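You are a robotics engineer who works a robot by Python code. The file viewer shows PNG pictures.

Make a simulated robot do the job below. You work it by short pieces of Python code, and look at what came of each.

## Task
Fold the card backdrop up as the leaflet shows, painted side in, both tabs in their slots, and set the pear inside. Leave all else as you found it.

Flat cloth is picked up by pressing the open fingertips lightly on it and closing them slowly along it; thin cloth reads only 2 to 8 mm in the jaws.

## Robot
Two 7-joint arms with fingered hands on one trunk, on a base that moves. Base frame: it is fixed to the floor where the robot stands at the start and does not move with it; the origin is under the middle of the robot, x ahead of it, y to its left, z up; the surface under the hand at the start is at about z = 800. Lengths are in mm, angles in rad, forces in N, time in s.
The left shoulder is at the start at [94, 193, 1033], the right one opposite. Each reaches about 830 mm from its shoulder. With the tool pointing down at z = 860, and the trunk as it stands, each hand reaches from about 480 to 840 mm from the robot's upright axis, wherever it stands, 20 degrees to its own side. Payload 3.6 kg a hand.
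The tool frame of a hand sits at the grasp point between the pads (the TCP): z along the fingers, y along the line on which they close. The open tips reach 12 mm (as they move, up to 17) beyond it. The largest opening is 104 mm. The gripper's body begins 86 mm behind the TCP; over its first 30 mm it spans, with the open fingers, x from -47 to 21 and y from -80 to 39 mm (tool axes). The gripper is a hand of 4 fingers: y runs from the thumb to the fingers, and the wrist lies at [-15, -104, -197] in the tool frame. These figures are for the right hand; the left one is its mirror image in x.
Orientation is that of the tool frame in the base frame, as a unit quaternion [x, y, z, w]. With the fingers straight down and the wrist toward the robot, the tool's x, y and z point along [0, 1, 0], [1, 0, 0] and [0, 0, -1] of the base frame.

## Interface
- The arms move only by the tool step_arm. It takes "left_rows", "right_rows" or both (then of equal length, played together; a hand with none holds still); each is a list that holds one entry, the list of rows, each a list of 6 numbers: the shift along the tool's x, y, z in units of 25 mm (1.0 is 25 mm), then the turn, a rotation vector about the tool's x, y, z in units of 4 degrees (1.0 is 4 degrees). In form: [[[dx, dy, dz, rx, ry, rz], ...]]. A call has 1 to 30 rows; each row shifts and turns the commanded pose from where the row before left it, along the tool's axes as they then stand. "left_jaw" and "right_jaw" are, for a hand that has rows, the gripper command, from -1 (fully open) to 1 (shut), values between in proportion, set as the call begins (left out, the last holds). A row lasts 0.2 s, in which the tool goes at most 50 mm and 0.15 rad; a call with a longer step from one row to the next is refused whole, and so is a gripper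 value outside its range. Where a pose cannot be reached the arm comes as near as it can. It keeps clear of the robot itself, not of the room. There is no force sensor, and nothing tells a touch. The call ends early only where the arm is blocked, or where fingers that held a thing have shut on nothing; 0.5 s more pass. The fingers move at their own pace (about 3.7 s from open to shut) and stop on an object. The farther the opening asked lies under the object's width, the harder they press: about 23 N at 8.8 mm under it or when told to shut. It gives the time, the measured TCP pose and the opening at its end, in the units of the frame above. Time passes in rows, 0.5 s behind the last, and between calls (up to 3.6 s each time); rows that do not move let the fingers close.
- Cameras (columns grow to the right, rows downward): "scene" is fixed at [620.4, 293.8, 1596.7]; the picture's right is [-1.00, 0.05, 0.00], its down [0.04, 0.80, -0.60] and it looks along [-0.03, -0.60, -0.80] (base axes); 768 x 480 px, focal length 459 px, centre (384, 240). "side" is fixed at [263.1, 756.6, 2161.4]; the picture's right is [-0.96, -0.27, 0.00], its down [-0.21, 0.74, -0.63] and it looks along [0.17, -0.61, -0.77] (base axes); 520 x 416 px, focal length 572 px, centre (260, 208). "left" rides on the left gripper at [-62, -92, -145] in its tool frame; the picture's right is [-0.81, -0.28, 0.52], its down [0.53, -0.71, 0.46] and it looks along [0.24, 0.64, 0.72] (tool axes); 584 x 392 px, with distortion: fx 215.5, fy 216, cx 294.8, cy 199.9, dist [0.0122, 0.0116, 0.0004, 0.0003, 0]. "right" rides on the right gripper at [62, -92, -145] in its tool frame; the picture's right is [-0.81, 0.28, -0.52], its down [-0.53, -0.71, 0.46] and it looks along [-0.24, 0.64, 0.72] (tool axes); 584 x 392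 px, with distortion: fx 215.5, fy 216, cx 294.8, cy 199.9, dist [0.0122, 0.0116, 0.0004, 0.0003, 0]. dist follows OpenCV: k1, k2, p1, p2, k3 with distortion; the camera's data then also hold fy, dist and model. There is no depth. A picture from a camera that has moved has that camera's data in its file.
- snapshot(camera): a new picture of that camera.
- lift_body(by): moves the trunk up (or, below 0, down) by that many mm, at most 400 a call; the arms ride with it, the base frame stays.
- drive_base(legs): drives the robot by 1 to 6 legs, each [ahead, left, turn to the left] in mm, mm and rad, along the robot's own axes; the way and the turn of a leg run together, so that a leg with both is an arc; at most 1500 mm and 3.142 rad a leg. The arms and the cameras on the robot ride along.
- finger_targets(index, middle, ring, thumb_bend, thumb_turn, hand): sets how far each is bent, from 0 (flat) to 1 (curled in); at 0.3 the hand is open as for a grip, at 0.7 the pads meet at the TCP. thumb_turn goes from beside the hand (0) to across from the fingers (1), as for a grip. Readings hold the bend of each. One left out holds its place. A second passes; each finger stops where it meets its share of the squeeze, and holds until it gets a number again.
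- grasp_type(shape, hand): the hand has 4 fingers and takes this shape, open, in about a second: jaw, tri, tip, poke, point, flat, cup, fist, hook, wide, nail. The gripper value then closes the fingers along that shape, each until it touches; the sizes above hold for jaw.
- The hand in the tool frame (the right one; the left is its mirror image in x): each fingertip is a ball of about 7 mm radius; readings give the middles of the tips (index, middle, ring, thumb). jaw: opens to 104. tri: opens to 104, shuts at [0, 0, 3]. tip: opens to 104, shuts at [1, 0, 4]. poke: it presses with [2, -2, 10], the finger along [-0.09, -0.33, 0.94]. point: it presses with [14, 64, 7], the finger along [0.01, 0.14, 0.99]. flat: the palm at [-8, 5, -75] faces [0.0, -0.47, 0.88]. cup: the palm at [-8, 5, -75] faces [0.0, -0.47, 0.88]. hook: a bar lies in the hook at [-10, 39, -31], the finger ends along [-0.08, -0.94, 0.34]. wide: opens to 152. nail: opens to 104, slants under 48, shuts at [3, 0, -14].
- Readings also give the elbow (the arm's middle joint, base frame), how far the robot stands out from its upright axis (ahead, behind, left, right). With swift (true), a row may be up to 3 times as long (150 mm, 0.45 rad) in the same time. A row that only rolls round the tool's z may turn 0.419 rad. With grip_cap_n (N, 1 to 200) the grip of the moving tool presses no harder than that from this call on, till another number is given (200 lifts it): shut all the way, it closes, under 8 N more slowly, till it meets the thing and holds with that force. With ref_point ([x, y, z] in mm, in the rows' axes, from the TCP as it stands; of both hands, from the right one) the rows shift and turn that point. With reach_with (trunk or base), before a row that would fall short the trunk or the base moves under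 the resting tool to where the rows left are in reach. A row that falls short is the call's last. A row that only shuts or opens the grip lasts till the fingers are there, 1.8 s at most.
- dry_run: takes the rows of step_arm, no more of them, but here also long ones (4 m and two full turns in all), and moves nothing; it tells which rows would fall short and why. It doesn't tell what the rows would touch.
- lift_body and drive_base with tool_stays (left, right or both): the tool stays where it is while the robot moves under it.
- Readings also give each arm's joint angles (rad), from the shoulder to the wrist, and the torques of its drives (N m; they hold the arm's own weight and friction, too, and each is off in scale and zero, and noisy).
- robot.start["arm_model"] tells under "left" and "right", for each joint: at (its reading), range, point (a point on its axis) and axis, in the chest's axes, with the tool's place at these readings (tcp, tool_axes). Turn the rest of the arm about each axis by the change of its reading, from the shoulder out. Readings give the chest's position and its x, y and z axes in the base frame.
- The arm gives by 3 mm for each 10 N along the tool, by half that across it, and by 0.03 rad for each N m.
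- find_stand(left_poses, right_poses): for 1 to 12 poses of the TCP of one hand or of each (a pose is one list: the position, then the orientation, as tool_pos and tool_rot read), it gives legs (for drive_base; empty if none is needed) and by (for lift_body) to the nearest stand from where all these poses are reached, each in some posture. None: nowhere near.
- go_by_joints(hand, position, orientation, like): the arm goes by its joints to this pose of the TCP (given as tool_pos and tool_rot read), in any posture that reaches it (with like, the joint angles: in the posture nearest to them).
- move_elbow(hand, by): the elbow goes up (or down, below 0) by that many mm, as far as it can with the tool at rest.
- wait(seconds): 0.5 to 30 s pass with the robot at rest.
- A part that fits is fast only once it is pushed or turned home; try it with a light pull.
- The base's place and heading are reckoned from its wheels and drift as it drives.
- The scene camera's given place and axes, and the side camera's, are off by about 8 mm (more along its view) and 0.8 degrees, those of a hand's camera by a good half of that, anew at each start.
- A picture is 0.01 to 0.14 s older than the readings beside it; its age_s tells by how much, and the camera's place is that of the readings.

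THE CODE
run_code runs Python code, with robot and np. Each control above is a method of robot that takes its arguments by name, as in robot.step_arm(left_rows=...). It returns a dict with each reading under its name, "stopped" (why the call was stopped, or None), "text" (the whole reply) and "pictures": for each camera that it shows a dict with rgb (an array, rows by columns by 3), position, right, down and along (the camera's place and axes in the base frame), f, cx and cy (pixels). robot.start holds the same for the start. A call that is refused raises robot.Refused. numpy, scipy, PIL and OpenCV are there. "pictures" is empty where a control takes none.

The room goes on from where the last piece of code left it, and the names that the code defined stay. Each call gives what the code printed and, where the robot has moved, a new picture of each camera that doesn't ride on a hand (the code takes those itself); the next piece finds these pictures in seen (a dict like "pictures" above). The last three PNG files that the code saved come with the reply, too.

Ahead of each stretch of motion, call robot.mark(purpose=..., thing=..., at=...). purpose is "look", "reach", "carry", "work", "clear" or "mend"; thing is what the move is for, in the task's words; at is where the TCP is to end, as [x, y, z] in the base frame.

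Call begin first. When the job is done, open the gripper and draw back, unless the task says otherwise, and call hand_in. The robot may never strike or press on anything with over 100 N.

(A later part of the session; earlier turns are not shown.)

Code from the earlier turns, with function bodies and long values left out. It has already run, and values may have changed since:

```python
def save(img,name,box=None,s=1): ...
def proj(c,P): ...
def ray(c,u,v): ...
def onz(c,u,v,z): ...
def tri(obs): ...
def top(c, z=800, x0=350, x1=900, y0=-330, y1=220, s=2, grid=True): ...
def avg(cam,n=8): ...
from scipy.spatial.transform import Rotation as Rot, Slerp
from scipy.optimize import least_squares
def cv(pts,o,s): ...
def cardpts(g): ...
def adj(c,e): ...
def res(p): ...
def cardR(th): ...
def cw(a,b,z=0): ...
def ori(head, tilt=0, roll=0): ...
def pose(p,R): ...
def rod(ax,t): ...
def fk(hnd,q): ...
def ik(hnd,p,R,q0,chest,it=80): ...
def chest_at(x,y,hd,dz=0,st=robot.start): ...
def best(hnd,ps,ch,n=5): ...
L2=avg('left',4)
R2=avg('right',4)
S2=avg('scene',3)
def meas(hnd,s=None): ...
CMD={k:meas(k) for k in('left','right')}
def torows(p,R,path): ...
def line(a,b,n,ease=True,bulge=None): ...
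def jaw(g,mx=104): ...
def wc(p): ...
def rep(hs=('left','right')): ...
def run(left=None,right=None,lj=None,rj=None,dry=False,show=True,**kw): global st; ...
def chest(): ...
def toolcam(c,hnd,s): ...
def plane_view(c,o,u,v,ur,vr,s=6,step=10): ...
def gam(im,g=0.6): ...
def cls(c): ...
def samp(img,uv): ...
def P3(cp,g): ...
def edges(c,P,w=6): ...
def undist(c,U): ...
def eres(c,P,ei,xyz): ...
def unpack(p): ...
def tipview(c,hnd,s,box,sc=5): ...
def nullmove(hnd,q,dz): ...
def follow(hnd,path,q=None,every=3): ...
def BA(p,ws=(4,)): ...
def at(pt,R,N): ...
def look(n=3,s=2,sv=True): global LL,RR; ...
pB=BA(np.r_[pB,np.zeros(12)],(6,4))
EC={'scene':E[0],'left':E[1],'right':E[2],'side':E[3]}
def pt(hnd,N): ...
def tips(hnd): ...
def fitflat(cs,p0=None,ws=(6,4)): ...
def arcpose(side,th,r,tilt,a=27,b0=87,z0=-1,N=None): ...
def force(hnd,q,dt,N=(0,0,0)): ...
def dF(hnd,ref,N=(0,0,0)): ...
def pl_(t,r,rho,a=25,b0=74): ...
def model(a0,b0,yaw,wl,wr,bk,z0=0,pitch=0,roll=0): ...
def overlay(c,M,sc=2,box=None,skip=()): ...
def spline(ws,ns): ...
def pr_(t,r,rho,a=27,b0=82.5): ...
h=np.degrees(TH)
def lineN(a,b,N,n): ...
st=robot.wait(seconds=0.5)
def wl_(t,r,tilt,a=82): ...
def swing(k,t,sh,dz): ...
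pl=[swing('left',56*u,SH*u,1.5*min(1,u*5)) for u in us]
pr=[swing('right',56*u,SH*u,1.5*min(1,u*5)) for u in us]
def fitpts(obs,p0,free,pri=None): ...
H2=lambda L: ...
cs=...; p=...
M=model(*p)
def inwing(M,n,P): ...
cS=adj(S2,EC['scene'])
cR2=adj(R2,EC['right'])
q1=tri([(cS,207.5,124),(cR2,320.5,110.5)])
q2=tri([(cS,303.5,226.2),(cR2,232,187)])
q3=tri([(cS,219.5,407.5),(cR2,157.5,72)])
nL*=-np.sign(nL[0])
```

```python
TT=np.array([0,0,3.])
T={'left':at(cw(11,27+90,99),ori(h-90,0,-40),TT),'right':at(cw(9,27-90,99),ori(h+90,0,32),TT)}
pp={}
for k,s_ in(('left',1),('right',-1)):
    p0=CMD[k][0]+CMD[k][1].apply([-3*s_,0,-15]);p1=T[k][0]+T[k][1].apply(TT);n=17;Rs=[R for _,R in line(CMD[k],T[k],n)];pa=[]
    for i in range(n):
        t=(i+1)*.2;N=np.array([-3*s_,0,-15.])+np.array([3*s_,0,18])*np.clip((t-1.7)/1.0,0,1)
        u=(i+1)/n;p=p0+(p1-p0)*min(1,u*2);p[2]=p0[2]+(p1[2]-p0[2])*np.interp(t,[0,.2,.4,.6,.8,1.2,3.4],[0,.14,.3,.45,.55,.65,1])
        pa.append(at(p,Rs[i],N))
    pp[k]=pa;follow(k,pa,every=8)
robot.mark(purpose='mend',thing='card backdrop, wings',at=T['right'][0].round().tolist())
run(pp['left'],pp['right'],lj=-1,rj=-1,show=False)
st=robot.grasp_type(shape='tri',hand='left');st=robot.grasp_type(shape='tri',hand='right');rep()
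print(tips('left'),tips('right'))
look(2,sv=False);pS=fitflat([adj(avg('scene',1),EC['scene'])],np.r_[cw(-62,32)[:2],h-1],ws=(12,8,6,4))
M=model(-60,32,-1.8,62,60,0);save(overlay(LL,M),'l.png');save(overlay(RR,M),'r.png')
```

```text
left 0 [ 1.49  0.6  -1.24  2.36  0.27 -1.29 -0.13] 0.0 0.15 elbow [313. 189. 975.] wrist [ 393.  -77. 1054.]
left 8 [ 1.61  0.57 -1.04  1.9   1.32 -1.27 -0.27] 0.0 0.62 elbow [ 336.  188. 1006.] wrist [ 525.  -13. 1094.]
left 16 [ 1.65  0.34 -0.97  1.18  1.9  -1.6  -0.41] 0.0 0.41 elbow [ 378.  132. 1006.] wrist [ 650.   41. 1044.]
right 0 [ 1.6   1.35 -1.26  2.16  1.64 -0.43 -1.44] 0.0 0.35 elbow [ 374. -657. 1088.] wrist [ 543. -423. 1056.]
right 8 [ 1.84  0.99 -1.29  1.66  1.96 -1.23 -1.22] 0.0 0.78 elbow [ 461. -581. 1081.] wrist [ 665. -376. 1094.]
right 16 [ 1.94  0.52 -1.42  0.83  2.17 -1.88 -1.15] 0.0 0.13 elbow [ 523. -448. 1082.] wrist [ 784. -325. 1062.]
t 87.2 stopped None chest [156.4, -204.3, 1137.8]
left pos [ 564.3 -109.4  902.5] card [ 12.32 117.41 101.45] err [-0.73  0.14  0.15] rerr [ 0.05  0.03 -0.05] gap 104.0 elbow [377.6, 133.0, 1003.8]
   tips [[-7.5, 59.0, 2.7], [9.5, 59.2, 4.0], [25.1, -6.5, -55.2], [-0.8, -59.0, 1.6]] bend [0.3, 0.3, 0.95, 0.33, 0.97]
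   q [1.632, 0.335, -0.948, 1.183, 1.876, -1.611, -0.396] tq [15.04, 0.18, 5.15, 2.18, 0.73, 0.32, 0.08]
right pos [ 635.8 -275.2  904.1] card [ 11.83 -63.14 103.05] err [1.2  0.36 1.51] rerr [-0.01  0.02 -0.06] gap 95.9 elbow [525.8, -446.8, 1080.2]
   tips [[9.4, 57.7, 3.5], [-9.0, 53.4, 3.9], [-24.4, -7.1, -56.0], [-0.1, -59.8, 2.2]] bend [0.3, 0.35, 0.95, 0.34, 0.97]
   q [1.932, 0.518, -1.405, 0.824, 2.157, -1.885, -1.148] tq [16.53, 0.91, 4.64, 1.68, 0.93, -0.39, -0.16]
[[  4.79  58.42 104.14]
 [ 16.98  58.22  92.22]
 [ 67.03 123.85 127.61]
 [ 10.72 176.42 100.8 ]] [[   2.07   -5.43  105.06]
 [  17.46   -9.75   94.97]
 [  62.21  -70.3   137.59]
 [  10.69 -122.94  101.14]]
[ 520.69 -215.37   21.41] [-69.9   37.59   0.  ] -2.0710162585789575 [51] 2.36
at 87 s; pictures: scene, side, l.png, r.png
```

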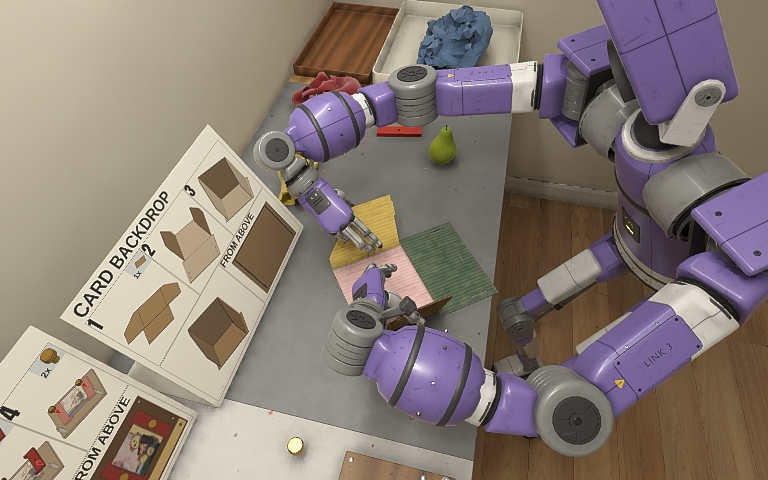

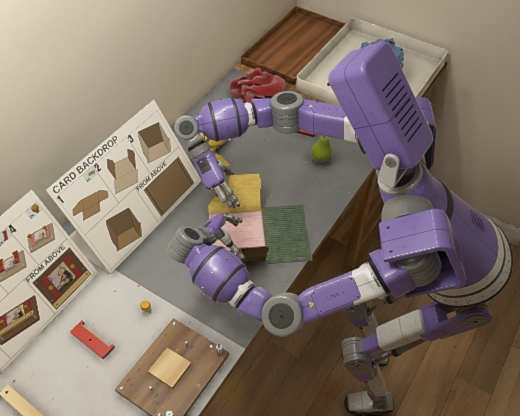

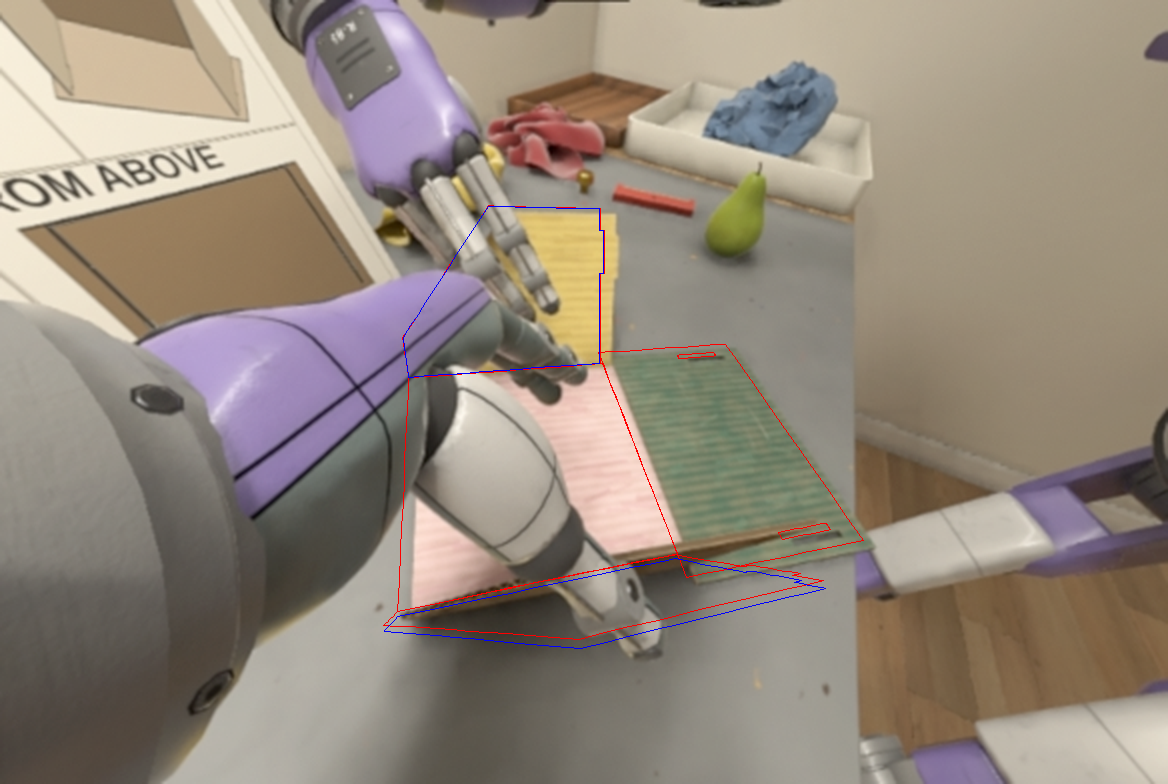

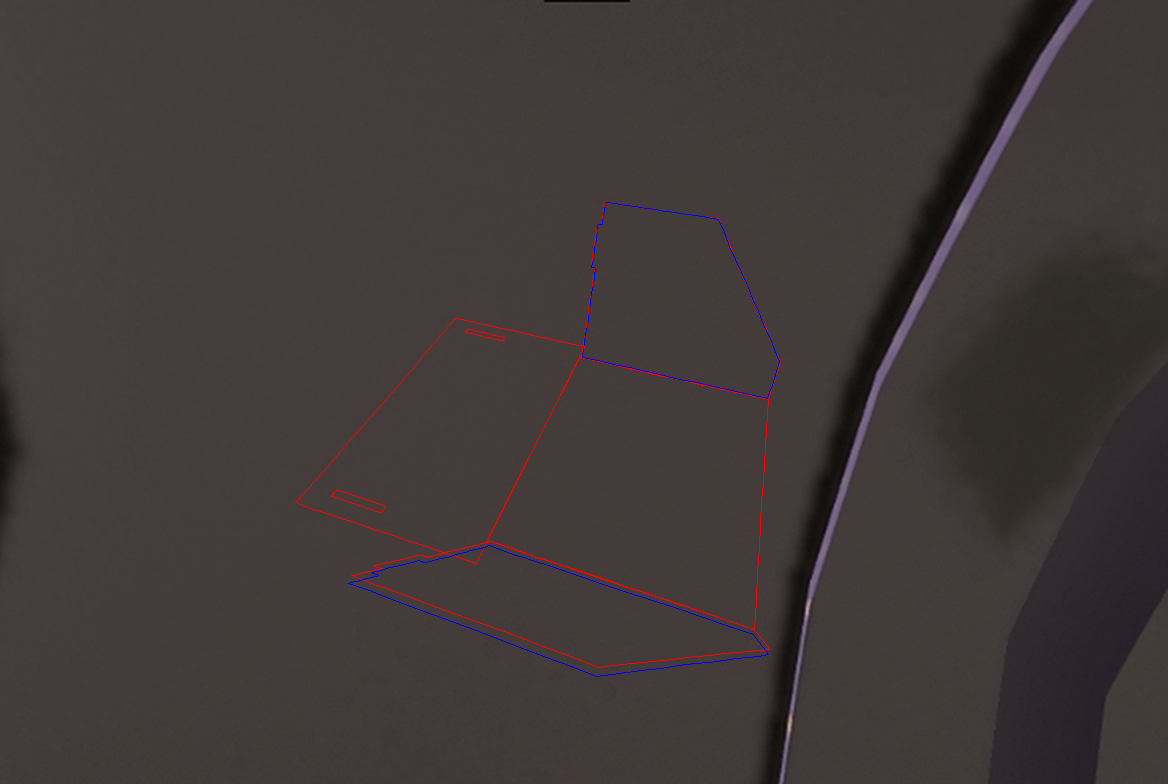

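```python
T={'left':at(cw(3,30+90,101),ori(h-91.9,0,-40),TT),'right':at(cw(-3,30-90,101),ori(h+88.1,0,32),TT)}
robot.mark(purpose='mend',thing='card backdrop, wings',at=T['right'][0].round().tolist())
run(line(CMD['left'],T['left'],8)+[T['left']]*4,line(CMD['right'],T['right'],8)+[T['right']]*4,lj=1,rj=1,grip_cap_n=25)
print(tips('left'),tips('right'))
look(2,sv=False);Sn=adj(avg('scene',2),EC['scene']);pS=fitflat([Sn],pS,ws=(12,8,6,4))
d=wc([pS[0],pS[1],801])+[1.7,-1.2,0]
M=model(d[0],d[1],pS[2]-h+.16,90,90,0);save(overlay(LL,M),'l.png');save(overlay(RR,M),'r.png');save(overlay(Sn,M,5,(300,170,510,360)),'a.png')
```

```text
t 90.1 stopped None chest [156.8, -202.8, 1136.6]
left pos [ 556.1 -111.   904. ] card [  4.16 119.21 102.95] err [-0.42 -0.97 -0.35] rerr [ 0.11  0.03 -0.03] gap 56.7 elbow [378.8, 131.3, 1005.8]
   tips [[-9.0, 15.9, 4.2], [8.7, 18.0, 3.4], [25.1, -6.5, -55.2], [-0.8, -59.0, 1.6]] bend [0.63, 0.62, 0.95, 0.33, 0.97]
   q [1.648, 0.349, -0.981, 1.21, 1.911, -1.613, -0.403] tq [14.9, 0.5, 5.61, 2.23, 0.67, 0.24, 0.05]
right pos [ 623.5 -278.8  903.5] card [ -0.88 -61.55 102.45] err [ 1.08 -1.16 -1.09] rerr [-0.11 -0.13 -0.32] gap 76.9 elbow [515.3, -475.1, 1082.6]
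   tips [[8.2, 54.7, 4.0], [-8.5, 16.5, 3.8], [-24.4, -7.1, -56.0], [-0.2, -55.3, 4.0]] bend [0.32, 0.62, 0.95, 0.33, 0.97]
   q [1.936, 0.602, -1.431, 0.974, 2.206, -1.813, -1.07] tq [16.14, 0.66, 5.1, 1.6, 0.94, -0.31, -0.15]
[[ -5.97 103.64 105.48]
 [  8.03 101.09  94.72]
 [ 59.05 123.82 129.13]
 [  4.51 178.24 102.36]] [[  -7.83   -6.53  103.24]
 [   4.96  -45.28   94.69]
 [  49.13  -70.5   137.1 ]
 [  -4.97 -116.74   99.1 ]]
[ 510.11 -213.96   19.13] [-79.04  43.1    0.  ] -4.352726373833157 [48] 2.96
at 91 s; pictures: scene, side, l.png, r.png, a.png
```

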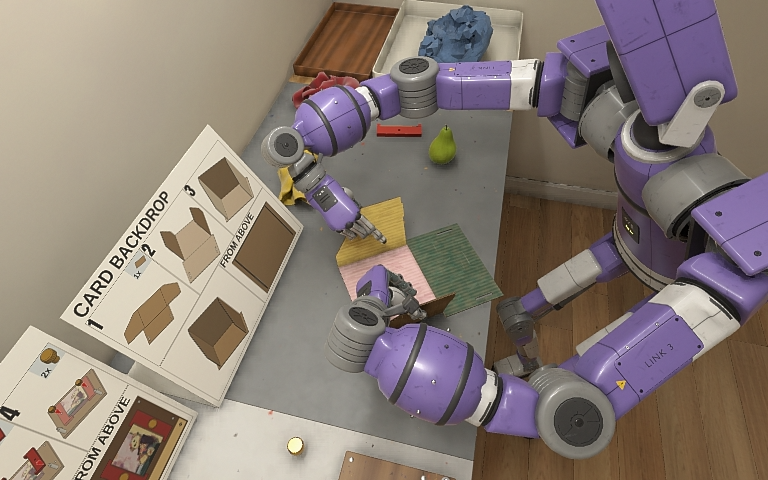

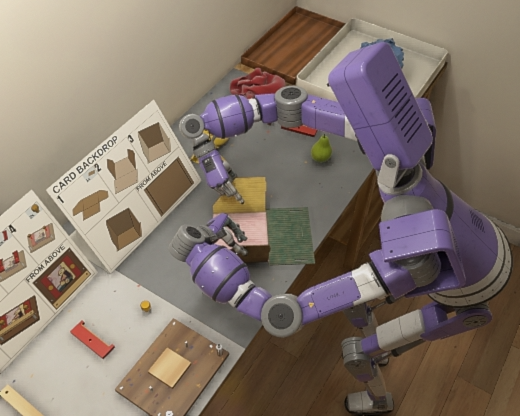

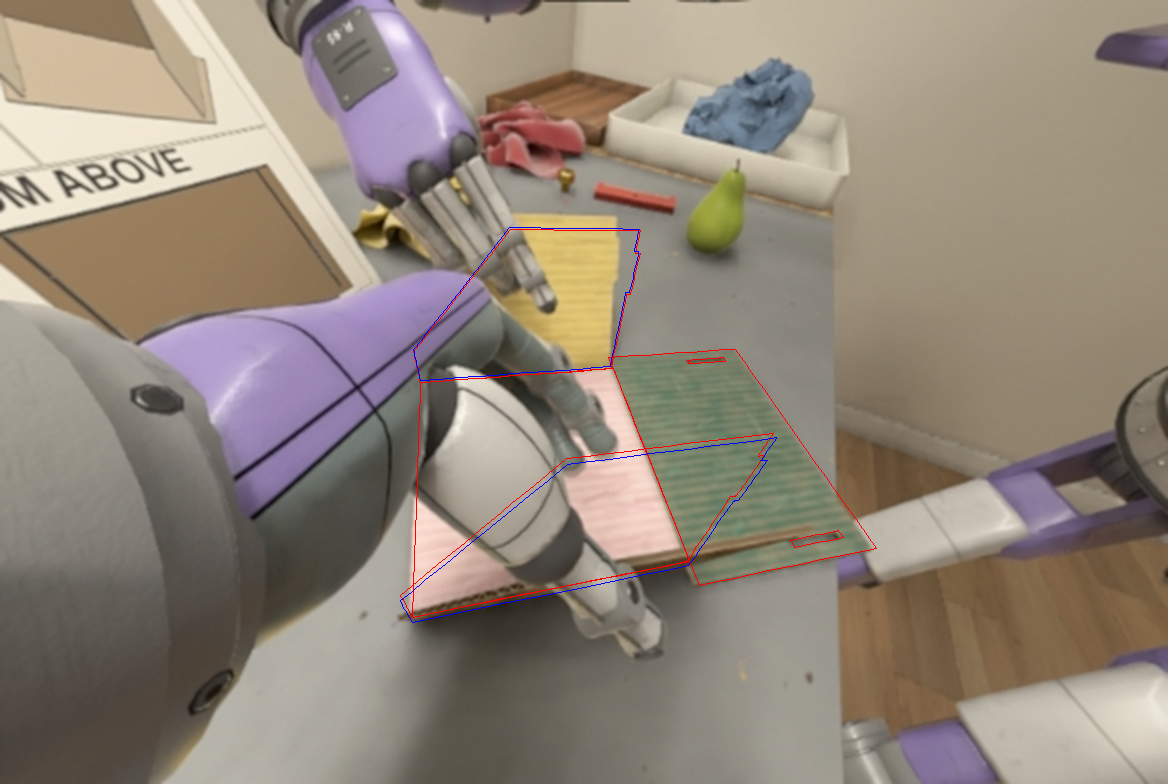

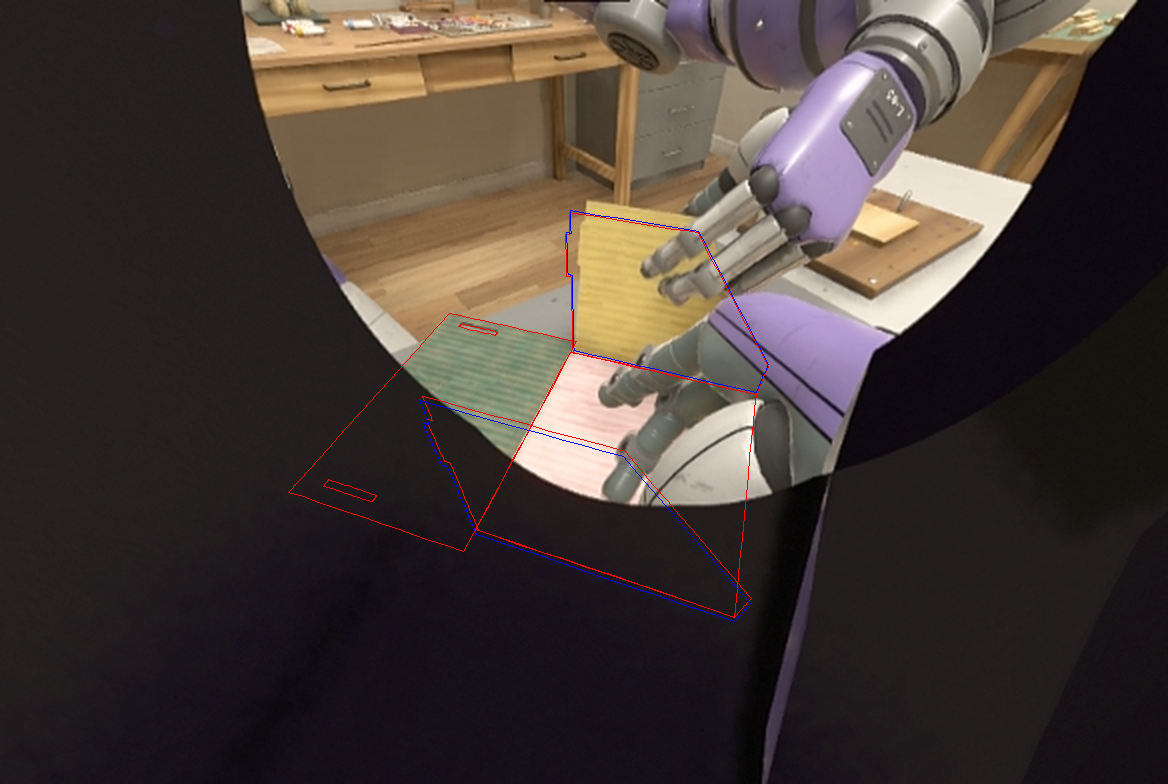

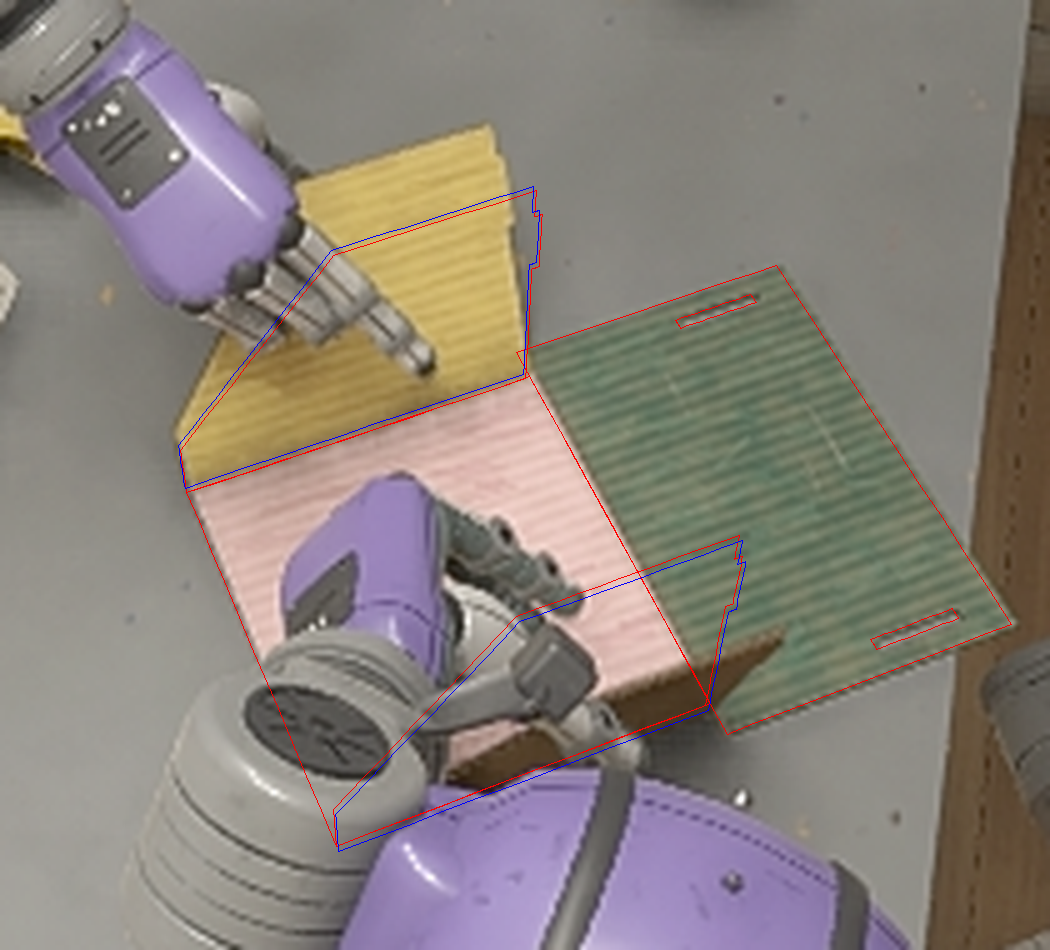

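```python
st=robot.wait(seconds=0.5);rep()
print(tips('left'),tips('right'))
def show3(wl=90,wr=90,bk=0):
    global pS,d,Sn
    look(2,sv=False);Sn=adj(avg('scene',2),EC['scene']);pS=fitflat([Sn],pS,ws=(12,8,6,4))
    d=np.r_[wc([pS[0],pS[1],801])[:2]+[1.7,-1.2],pS[2]-h+.16];print(d)
    M=model(*d,wl,wr,bk);save(overlay(LL,M),'l.png');save(overlay(RR,M),'r.png');save(overlay(Sn,M,5,(300,170,510,360)),'a.png')
show3()
```

```text
t 91.9 stopped None chest [156.7, -202.7, 1136.6]
left pos [ 556.  -111.1  903.9] card [  4.03 119.16 102.85] err [-0.52 -1.07 -0.45] rerr [ 0.13 -0.12 -0.4 ] gap 1.9 elbow [378.8, 131.3, 1005.8]
   tips [[-5.0, -10.0, -1.3], [9.8, -9.1, -1.6], [25.0, -6.5, -64.5], [-1.0, -21.9, 1.7]] bend [0.75, 0.75, 1.0, 0.58, 1.0]
   q [1.648, 0.349, -0.981, 1.21, 1.909, -1.614, -0.407] tq [14.46, 0.76, 5.87, 2.38, 0.62, 0.22, 0.13]
right pos [ 624.2 -278.1  904.8] card [  0.04 -61.18 103.75] err [ 1.78 -0.46  0.21] rerr [ 0.22 -0.18 -0.05] gap 11.0 elbow [516.9, -471.1, 1085.4]
   tips [[6.6, 10.5, -1.0], [-9.7, -6.4, 1.6], [-24.5, -5.0, -64.0], [1.4, -17.9, 3.5]] bend [0.7, 0.74, 1.0, 0.61, 1.0]
   q [1.937, 0.602, -1.429, 0.974, 2.206, -1.813, -1.073] tq [15.75, 1.61, 4.72, 1.17, 0.6, -0.44, -0.07]
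[[  1.42 129.27 107.07]
 [ 12.94 127.92  97.81]
 [ 64.76 123.18 136.37]
 [  3.05 141.12 102.22]] [[ -4.69 -50.53 108.1 ]
 [  7.22 -67.82  97.27]
 [ 54.35 -68.13 145.27]
 [ -3.6  -78.96 101.47]]
[ 510.37 -216.25   19.31] [-79.73  40.9    0.  ] -4.169015323257 [41] 4.9
[-78.03  39.7   -4.01]
at 92 s; pictures: scene, side, l.png, r.png, a.png
```

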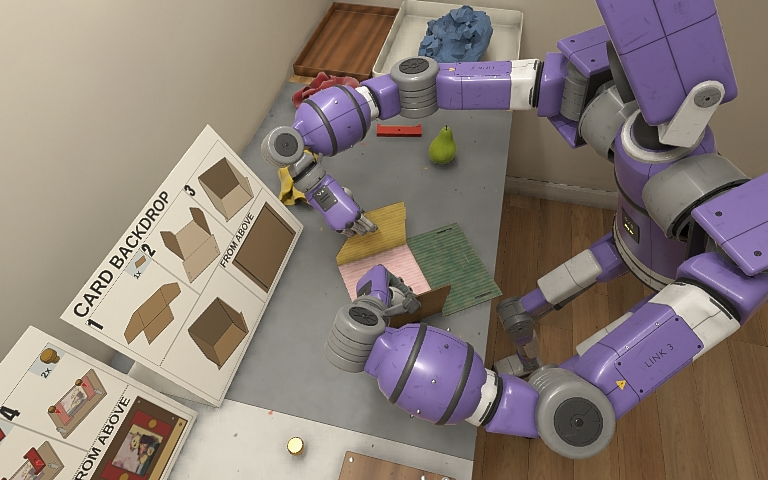

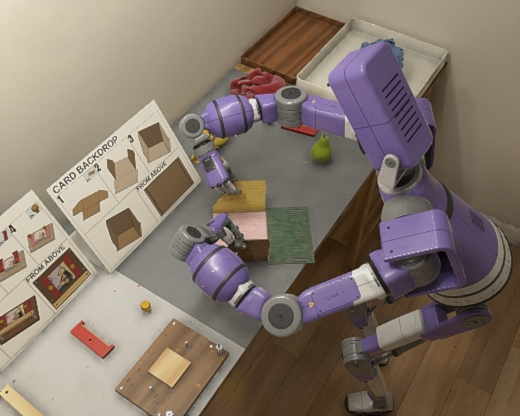

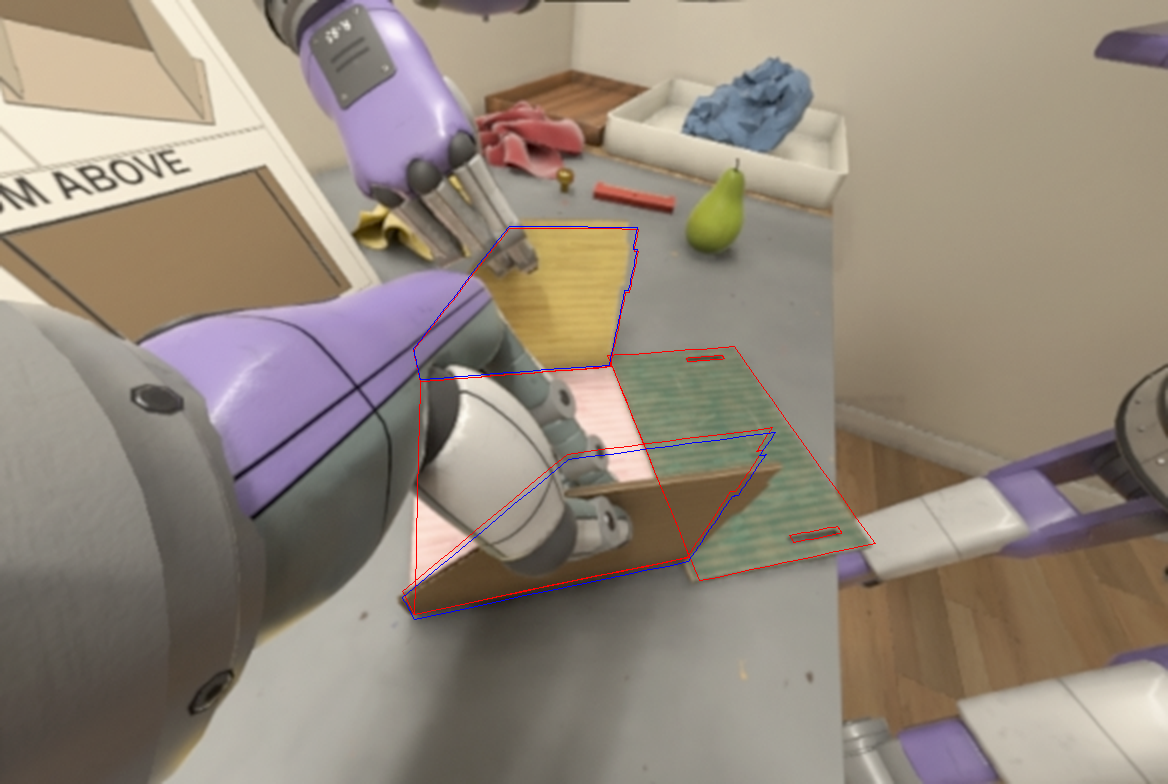

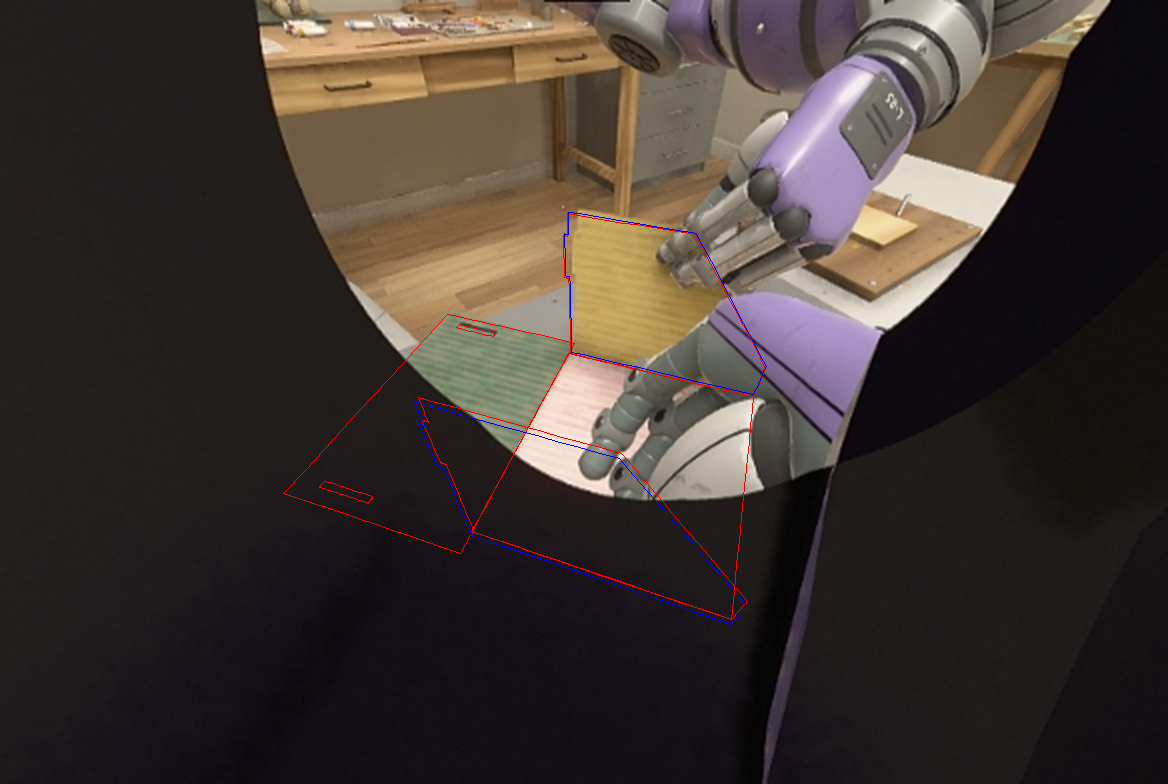

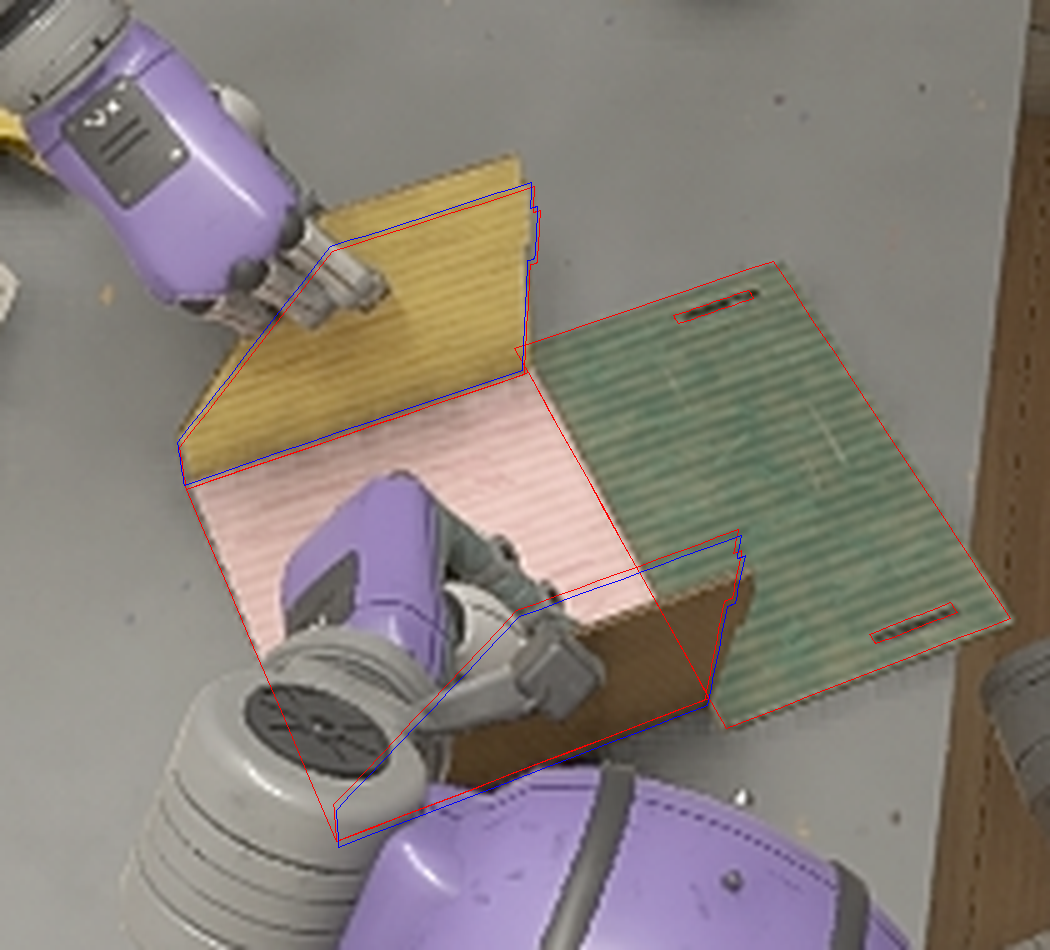

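```python
run([CMD['left']],[CMD['right']],dry=True)
def scenecam(n=2):
    c=adj(avg('scene',n),EC['scene']);cp=unpack(pB)[0];R=cardR(np.radians(cp[1][3]-cp[0][3]))
    c['position']=R@(c['position']-cp[0][:3])+cp[1][:3]
    for k in('right','down','along'):c[k]=R@c[k]
    return c
def HS(L,o=(300,170),s=5): return [(k,i,(o[0]+u/s,o[1]+v/s)) for k,i,u,v in L]
Sn=scenecam(3);look(3,sv=False)
p,cs=fitpts([(LL,H2([('Lo',5,780,468),('Ri',5,630,222),('floor',1,874,545),('floor',2,736,346),('floor',0,696,580),('Lo',6,567,496)])),
 (Sn,HS([('Ri',5,517,157),('Lo',5,753,574),('floor',2,778,261),('floor',1,1014,619),('floor',0,727,728),('back',2,186,485)]))],[-78,39,-4,83,80,0,0,0,0],[0,1,2,3,4,5])
M=model(*p);save(overlay(cs[0],M,4,(190,90,450,320)),'l.png');save(overlay(cs[1],M,5,(300,170,510,360)),'a.png')
```

```text
every row is in reach
left fingertips at the last pose, as now bent (base frame): [[550.0, -102.0, 909.0], [561.0, -99.0, 900.0], [610.0, -83.0, 938.0], [546.0, -91.0, 904.0]]
right fingertips at the last pose, as now bent (base frame): [[614.0, -270.0, 908.0], [632.0, -281.0, 899.0], [677.0, -263.0, 946.0], [628.0, -296.0, 902.0]]
[-78.23  37.87  -4.8   82.84  82.75  -1.08   0.     0.     0.  ] cost 6.1 [ 0.07 -0.65 -0.85  0.06 -0.04 -0.05  0.04 -0.02  0.17  0.01  0.05  0.06]
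at 92 s; pictures: scene, side, l.png, a.png
```

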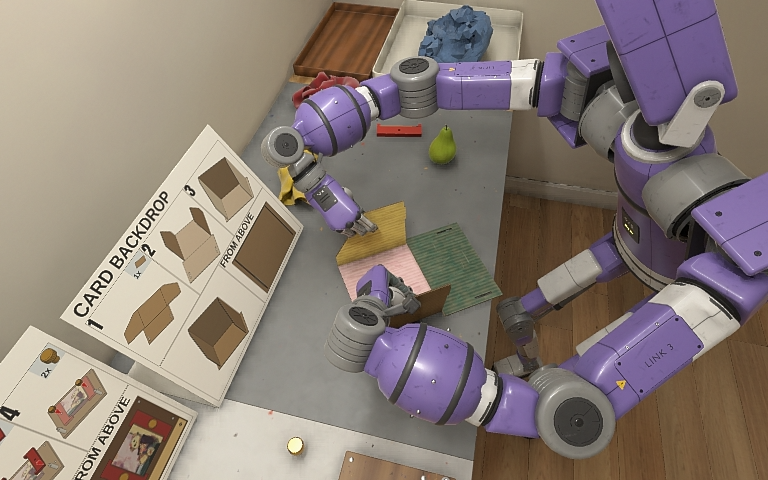

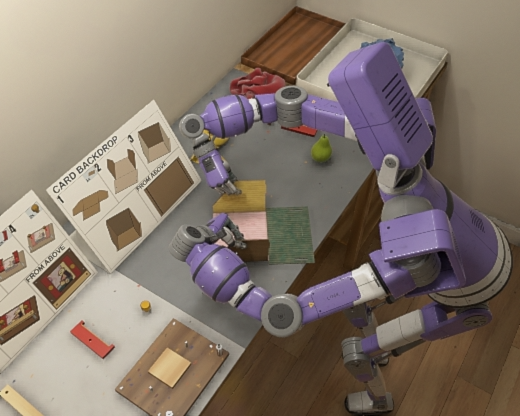

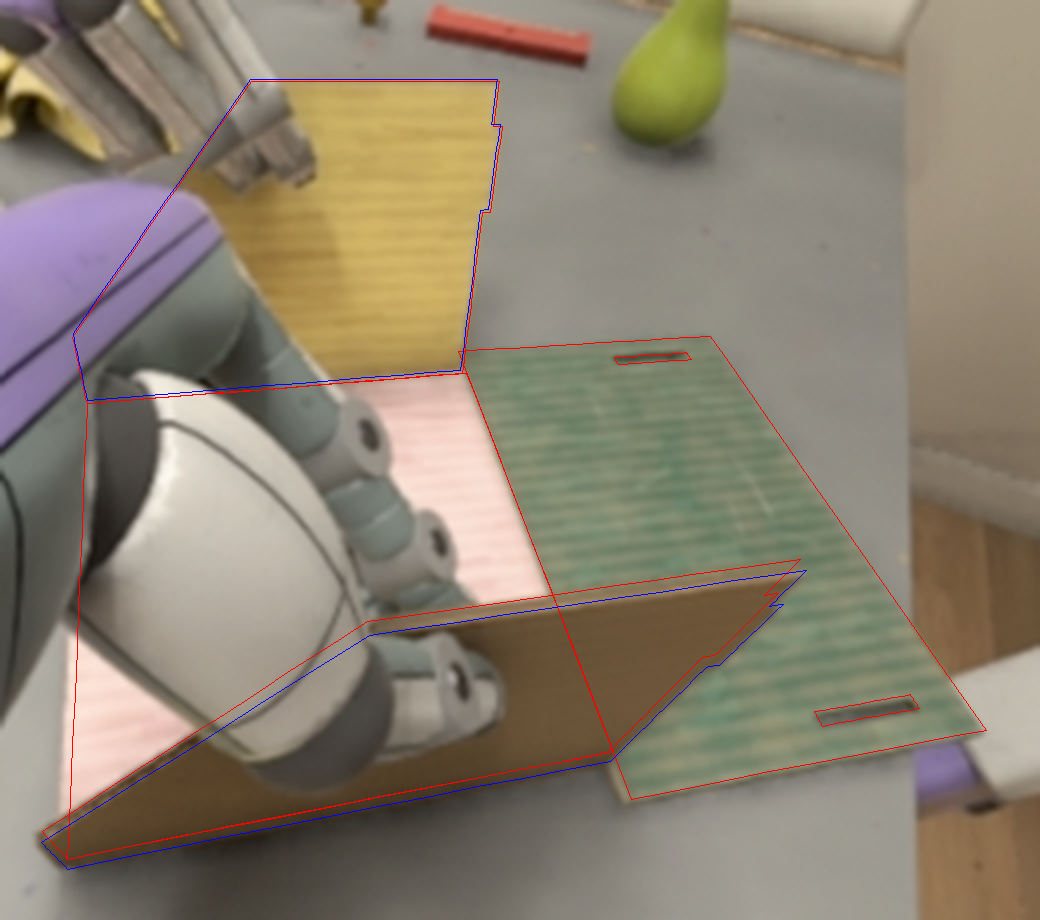

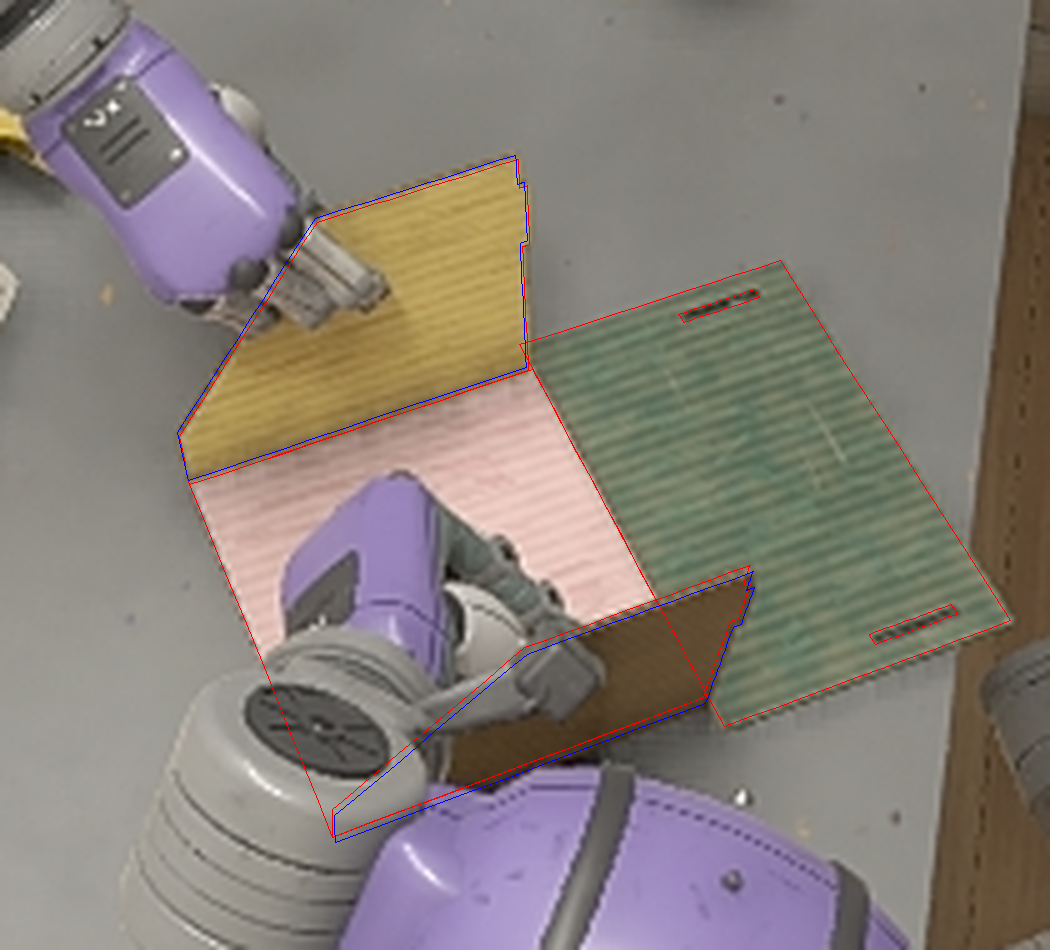

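```python
def wframe(M,n):
    o=M[n+'i'][0];ea=M[n+'i'][8]-o;ea/=np.linalg.norm(ea);er=M[n+'i'][5]-o;er/=np.linalg.norm(er);return o,Rot.from_matrix(np.stack([ea,er,np.cross(ea,er)],1))
def attach(p):
    M=model(*p);g={}
    for k,n in(('left','L'),('right','R')):
        o,R=wframe(M,n);g[k]=(R.inv().apply(CMD[k][0]-o),R.inv()*CMD[k][1])
    return g
def hands(g,ps):
    out={'left':[],'right':[]}
    for p in ps:
        M=model(*p)
        for k,n in(('left','L'),('right','R')):
            o,R=wframe(M,n);out[k].append((o+R.apply(g[k][0]),R*g[k][1]))
    return out['left'],out['right']
pA=np.array([-78.2,37.9,-4.7,82.8,82.8,0,0,0,0]);GR=attach(pA)
pB_=pA.copy();pB_[3:5]=90
pl,pr=hands(GR,[pA+(pB_-pA)*u for u in(.15,.4,.65,.88,1)])
follow('right',pr,every=5)
robot.mark(purpose='work',thing='card backdrop, wings',at=pr[-1][0].round().tolist())
run(pl,pr,rj=1)
print(tips('left'),tips('right'))
look(2,sv=False);M=model(*pB_);save(overlay(LL,M,4,(190,90,450,320)),'l.png');save(overlay(scenecam(),M,5,(300,170,510,360)),'a.png');save(RR['rgb'],'r.png',s=2)
```

```text
right 4 [ 1.97  0.57 -1.47  1.04  2.15 -1.78 -0.96] 0.0 0.22 elbow [ 520. -463. 1090.] wrist [ 759. -300. 1075.]
t 93.4 stopped None chest [156.8, -202.8, 1136.6]
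left pos [ 560.1 -122.8  903.9] card [  3.13 106.8  102.85] err [-0.59 -0.51  0.36] rerr [ 0.18  0.08 -0.31] gap 0.8 elbow [393.0, 117.4, 1015.8]
   tips [[-5.3, -11.6, -2.2], [9.8, -9.1, -1.6], [25.8, -3.2, -65.5], [0.2, -23.4, 2.2]] bend [0.75, 0.75, 1.0, 0.58, 1.0]
   q [1.705, 0.284, -1.038, 1.164, 1.855, -1.646, -0.323] tq [15.65, 0.77, 5.5, 1.65, 0.71, 0.02, 0.12]
right pos [ 619.8 -266.4  903.6] card [  0.67 -48.7  102.55] err [ 1.57 -1.07 -0.53] rerr [-0.01 -0.32  0.11] gap 11.4 elbow [521.5, -466.0, 1088.2]
   tips [[6.6, 10.5, -1.0], [-9.3, -4.9, 0.5], [-25.1, -4.2, -65.9], [0.8, -17.8, 1.8]] bend [0.7, 0.74, 1.0, 0.6, 1.0]
   q [1.969, 0.572, -1.463, 1.037, 2.136, -1.787, -0.963] tq [16.17, 1.39, 4.83, 1.48, 0.54, -0.28, -0.05]
[[  0.87 117.74 109.38]
 [ 12.06 116.13  99.04]
 [ 64.7  103.25 136.95]
 [  2.77 130.27 104.05]] [[ -4.05 -37.58 105.53]
 [  8.1  -54.48  97.86]
 [ 56.93 -49.22 145.27]
 [ -1.53 -66.43 103.73]]
at 93 s; pictures: scene, side, l.png, a.png, r.png
```

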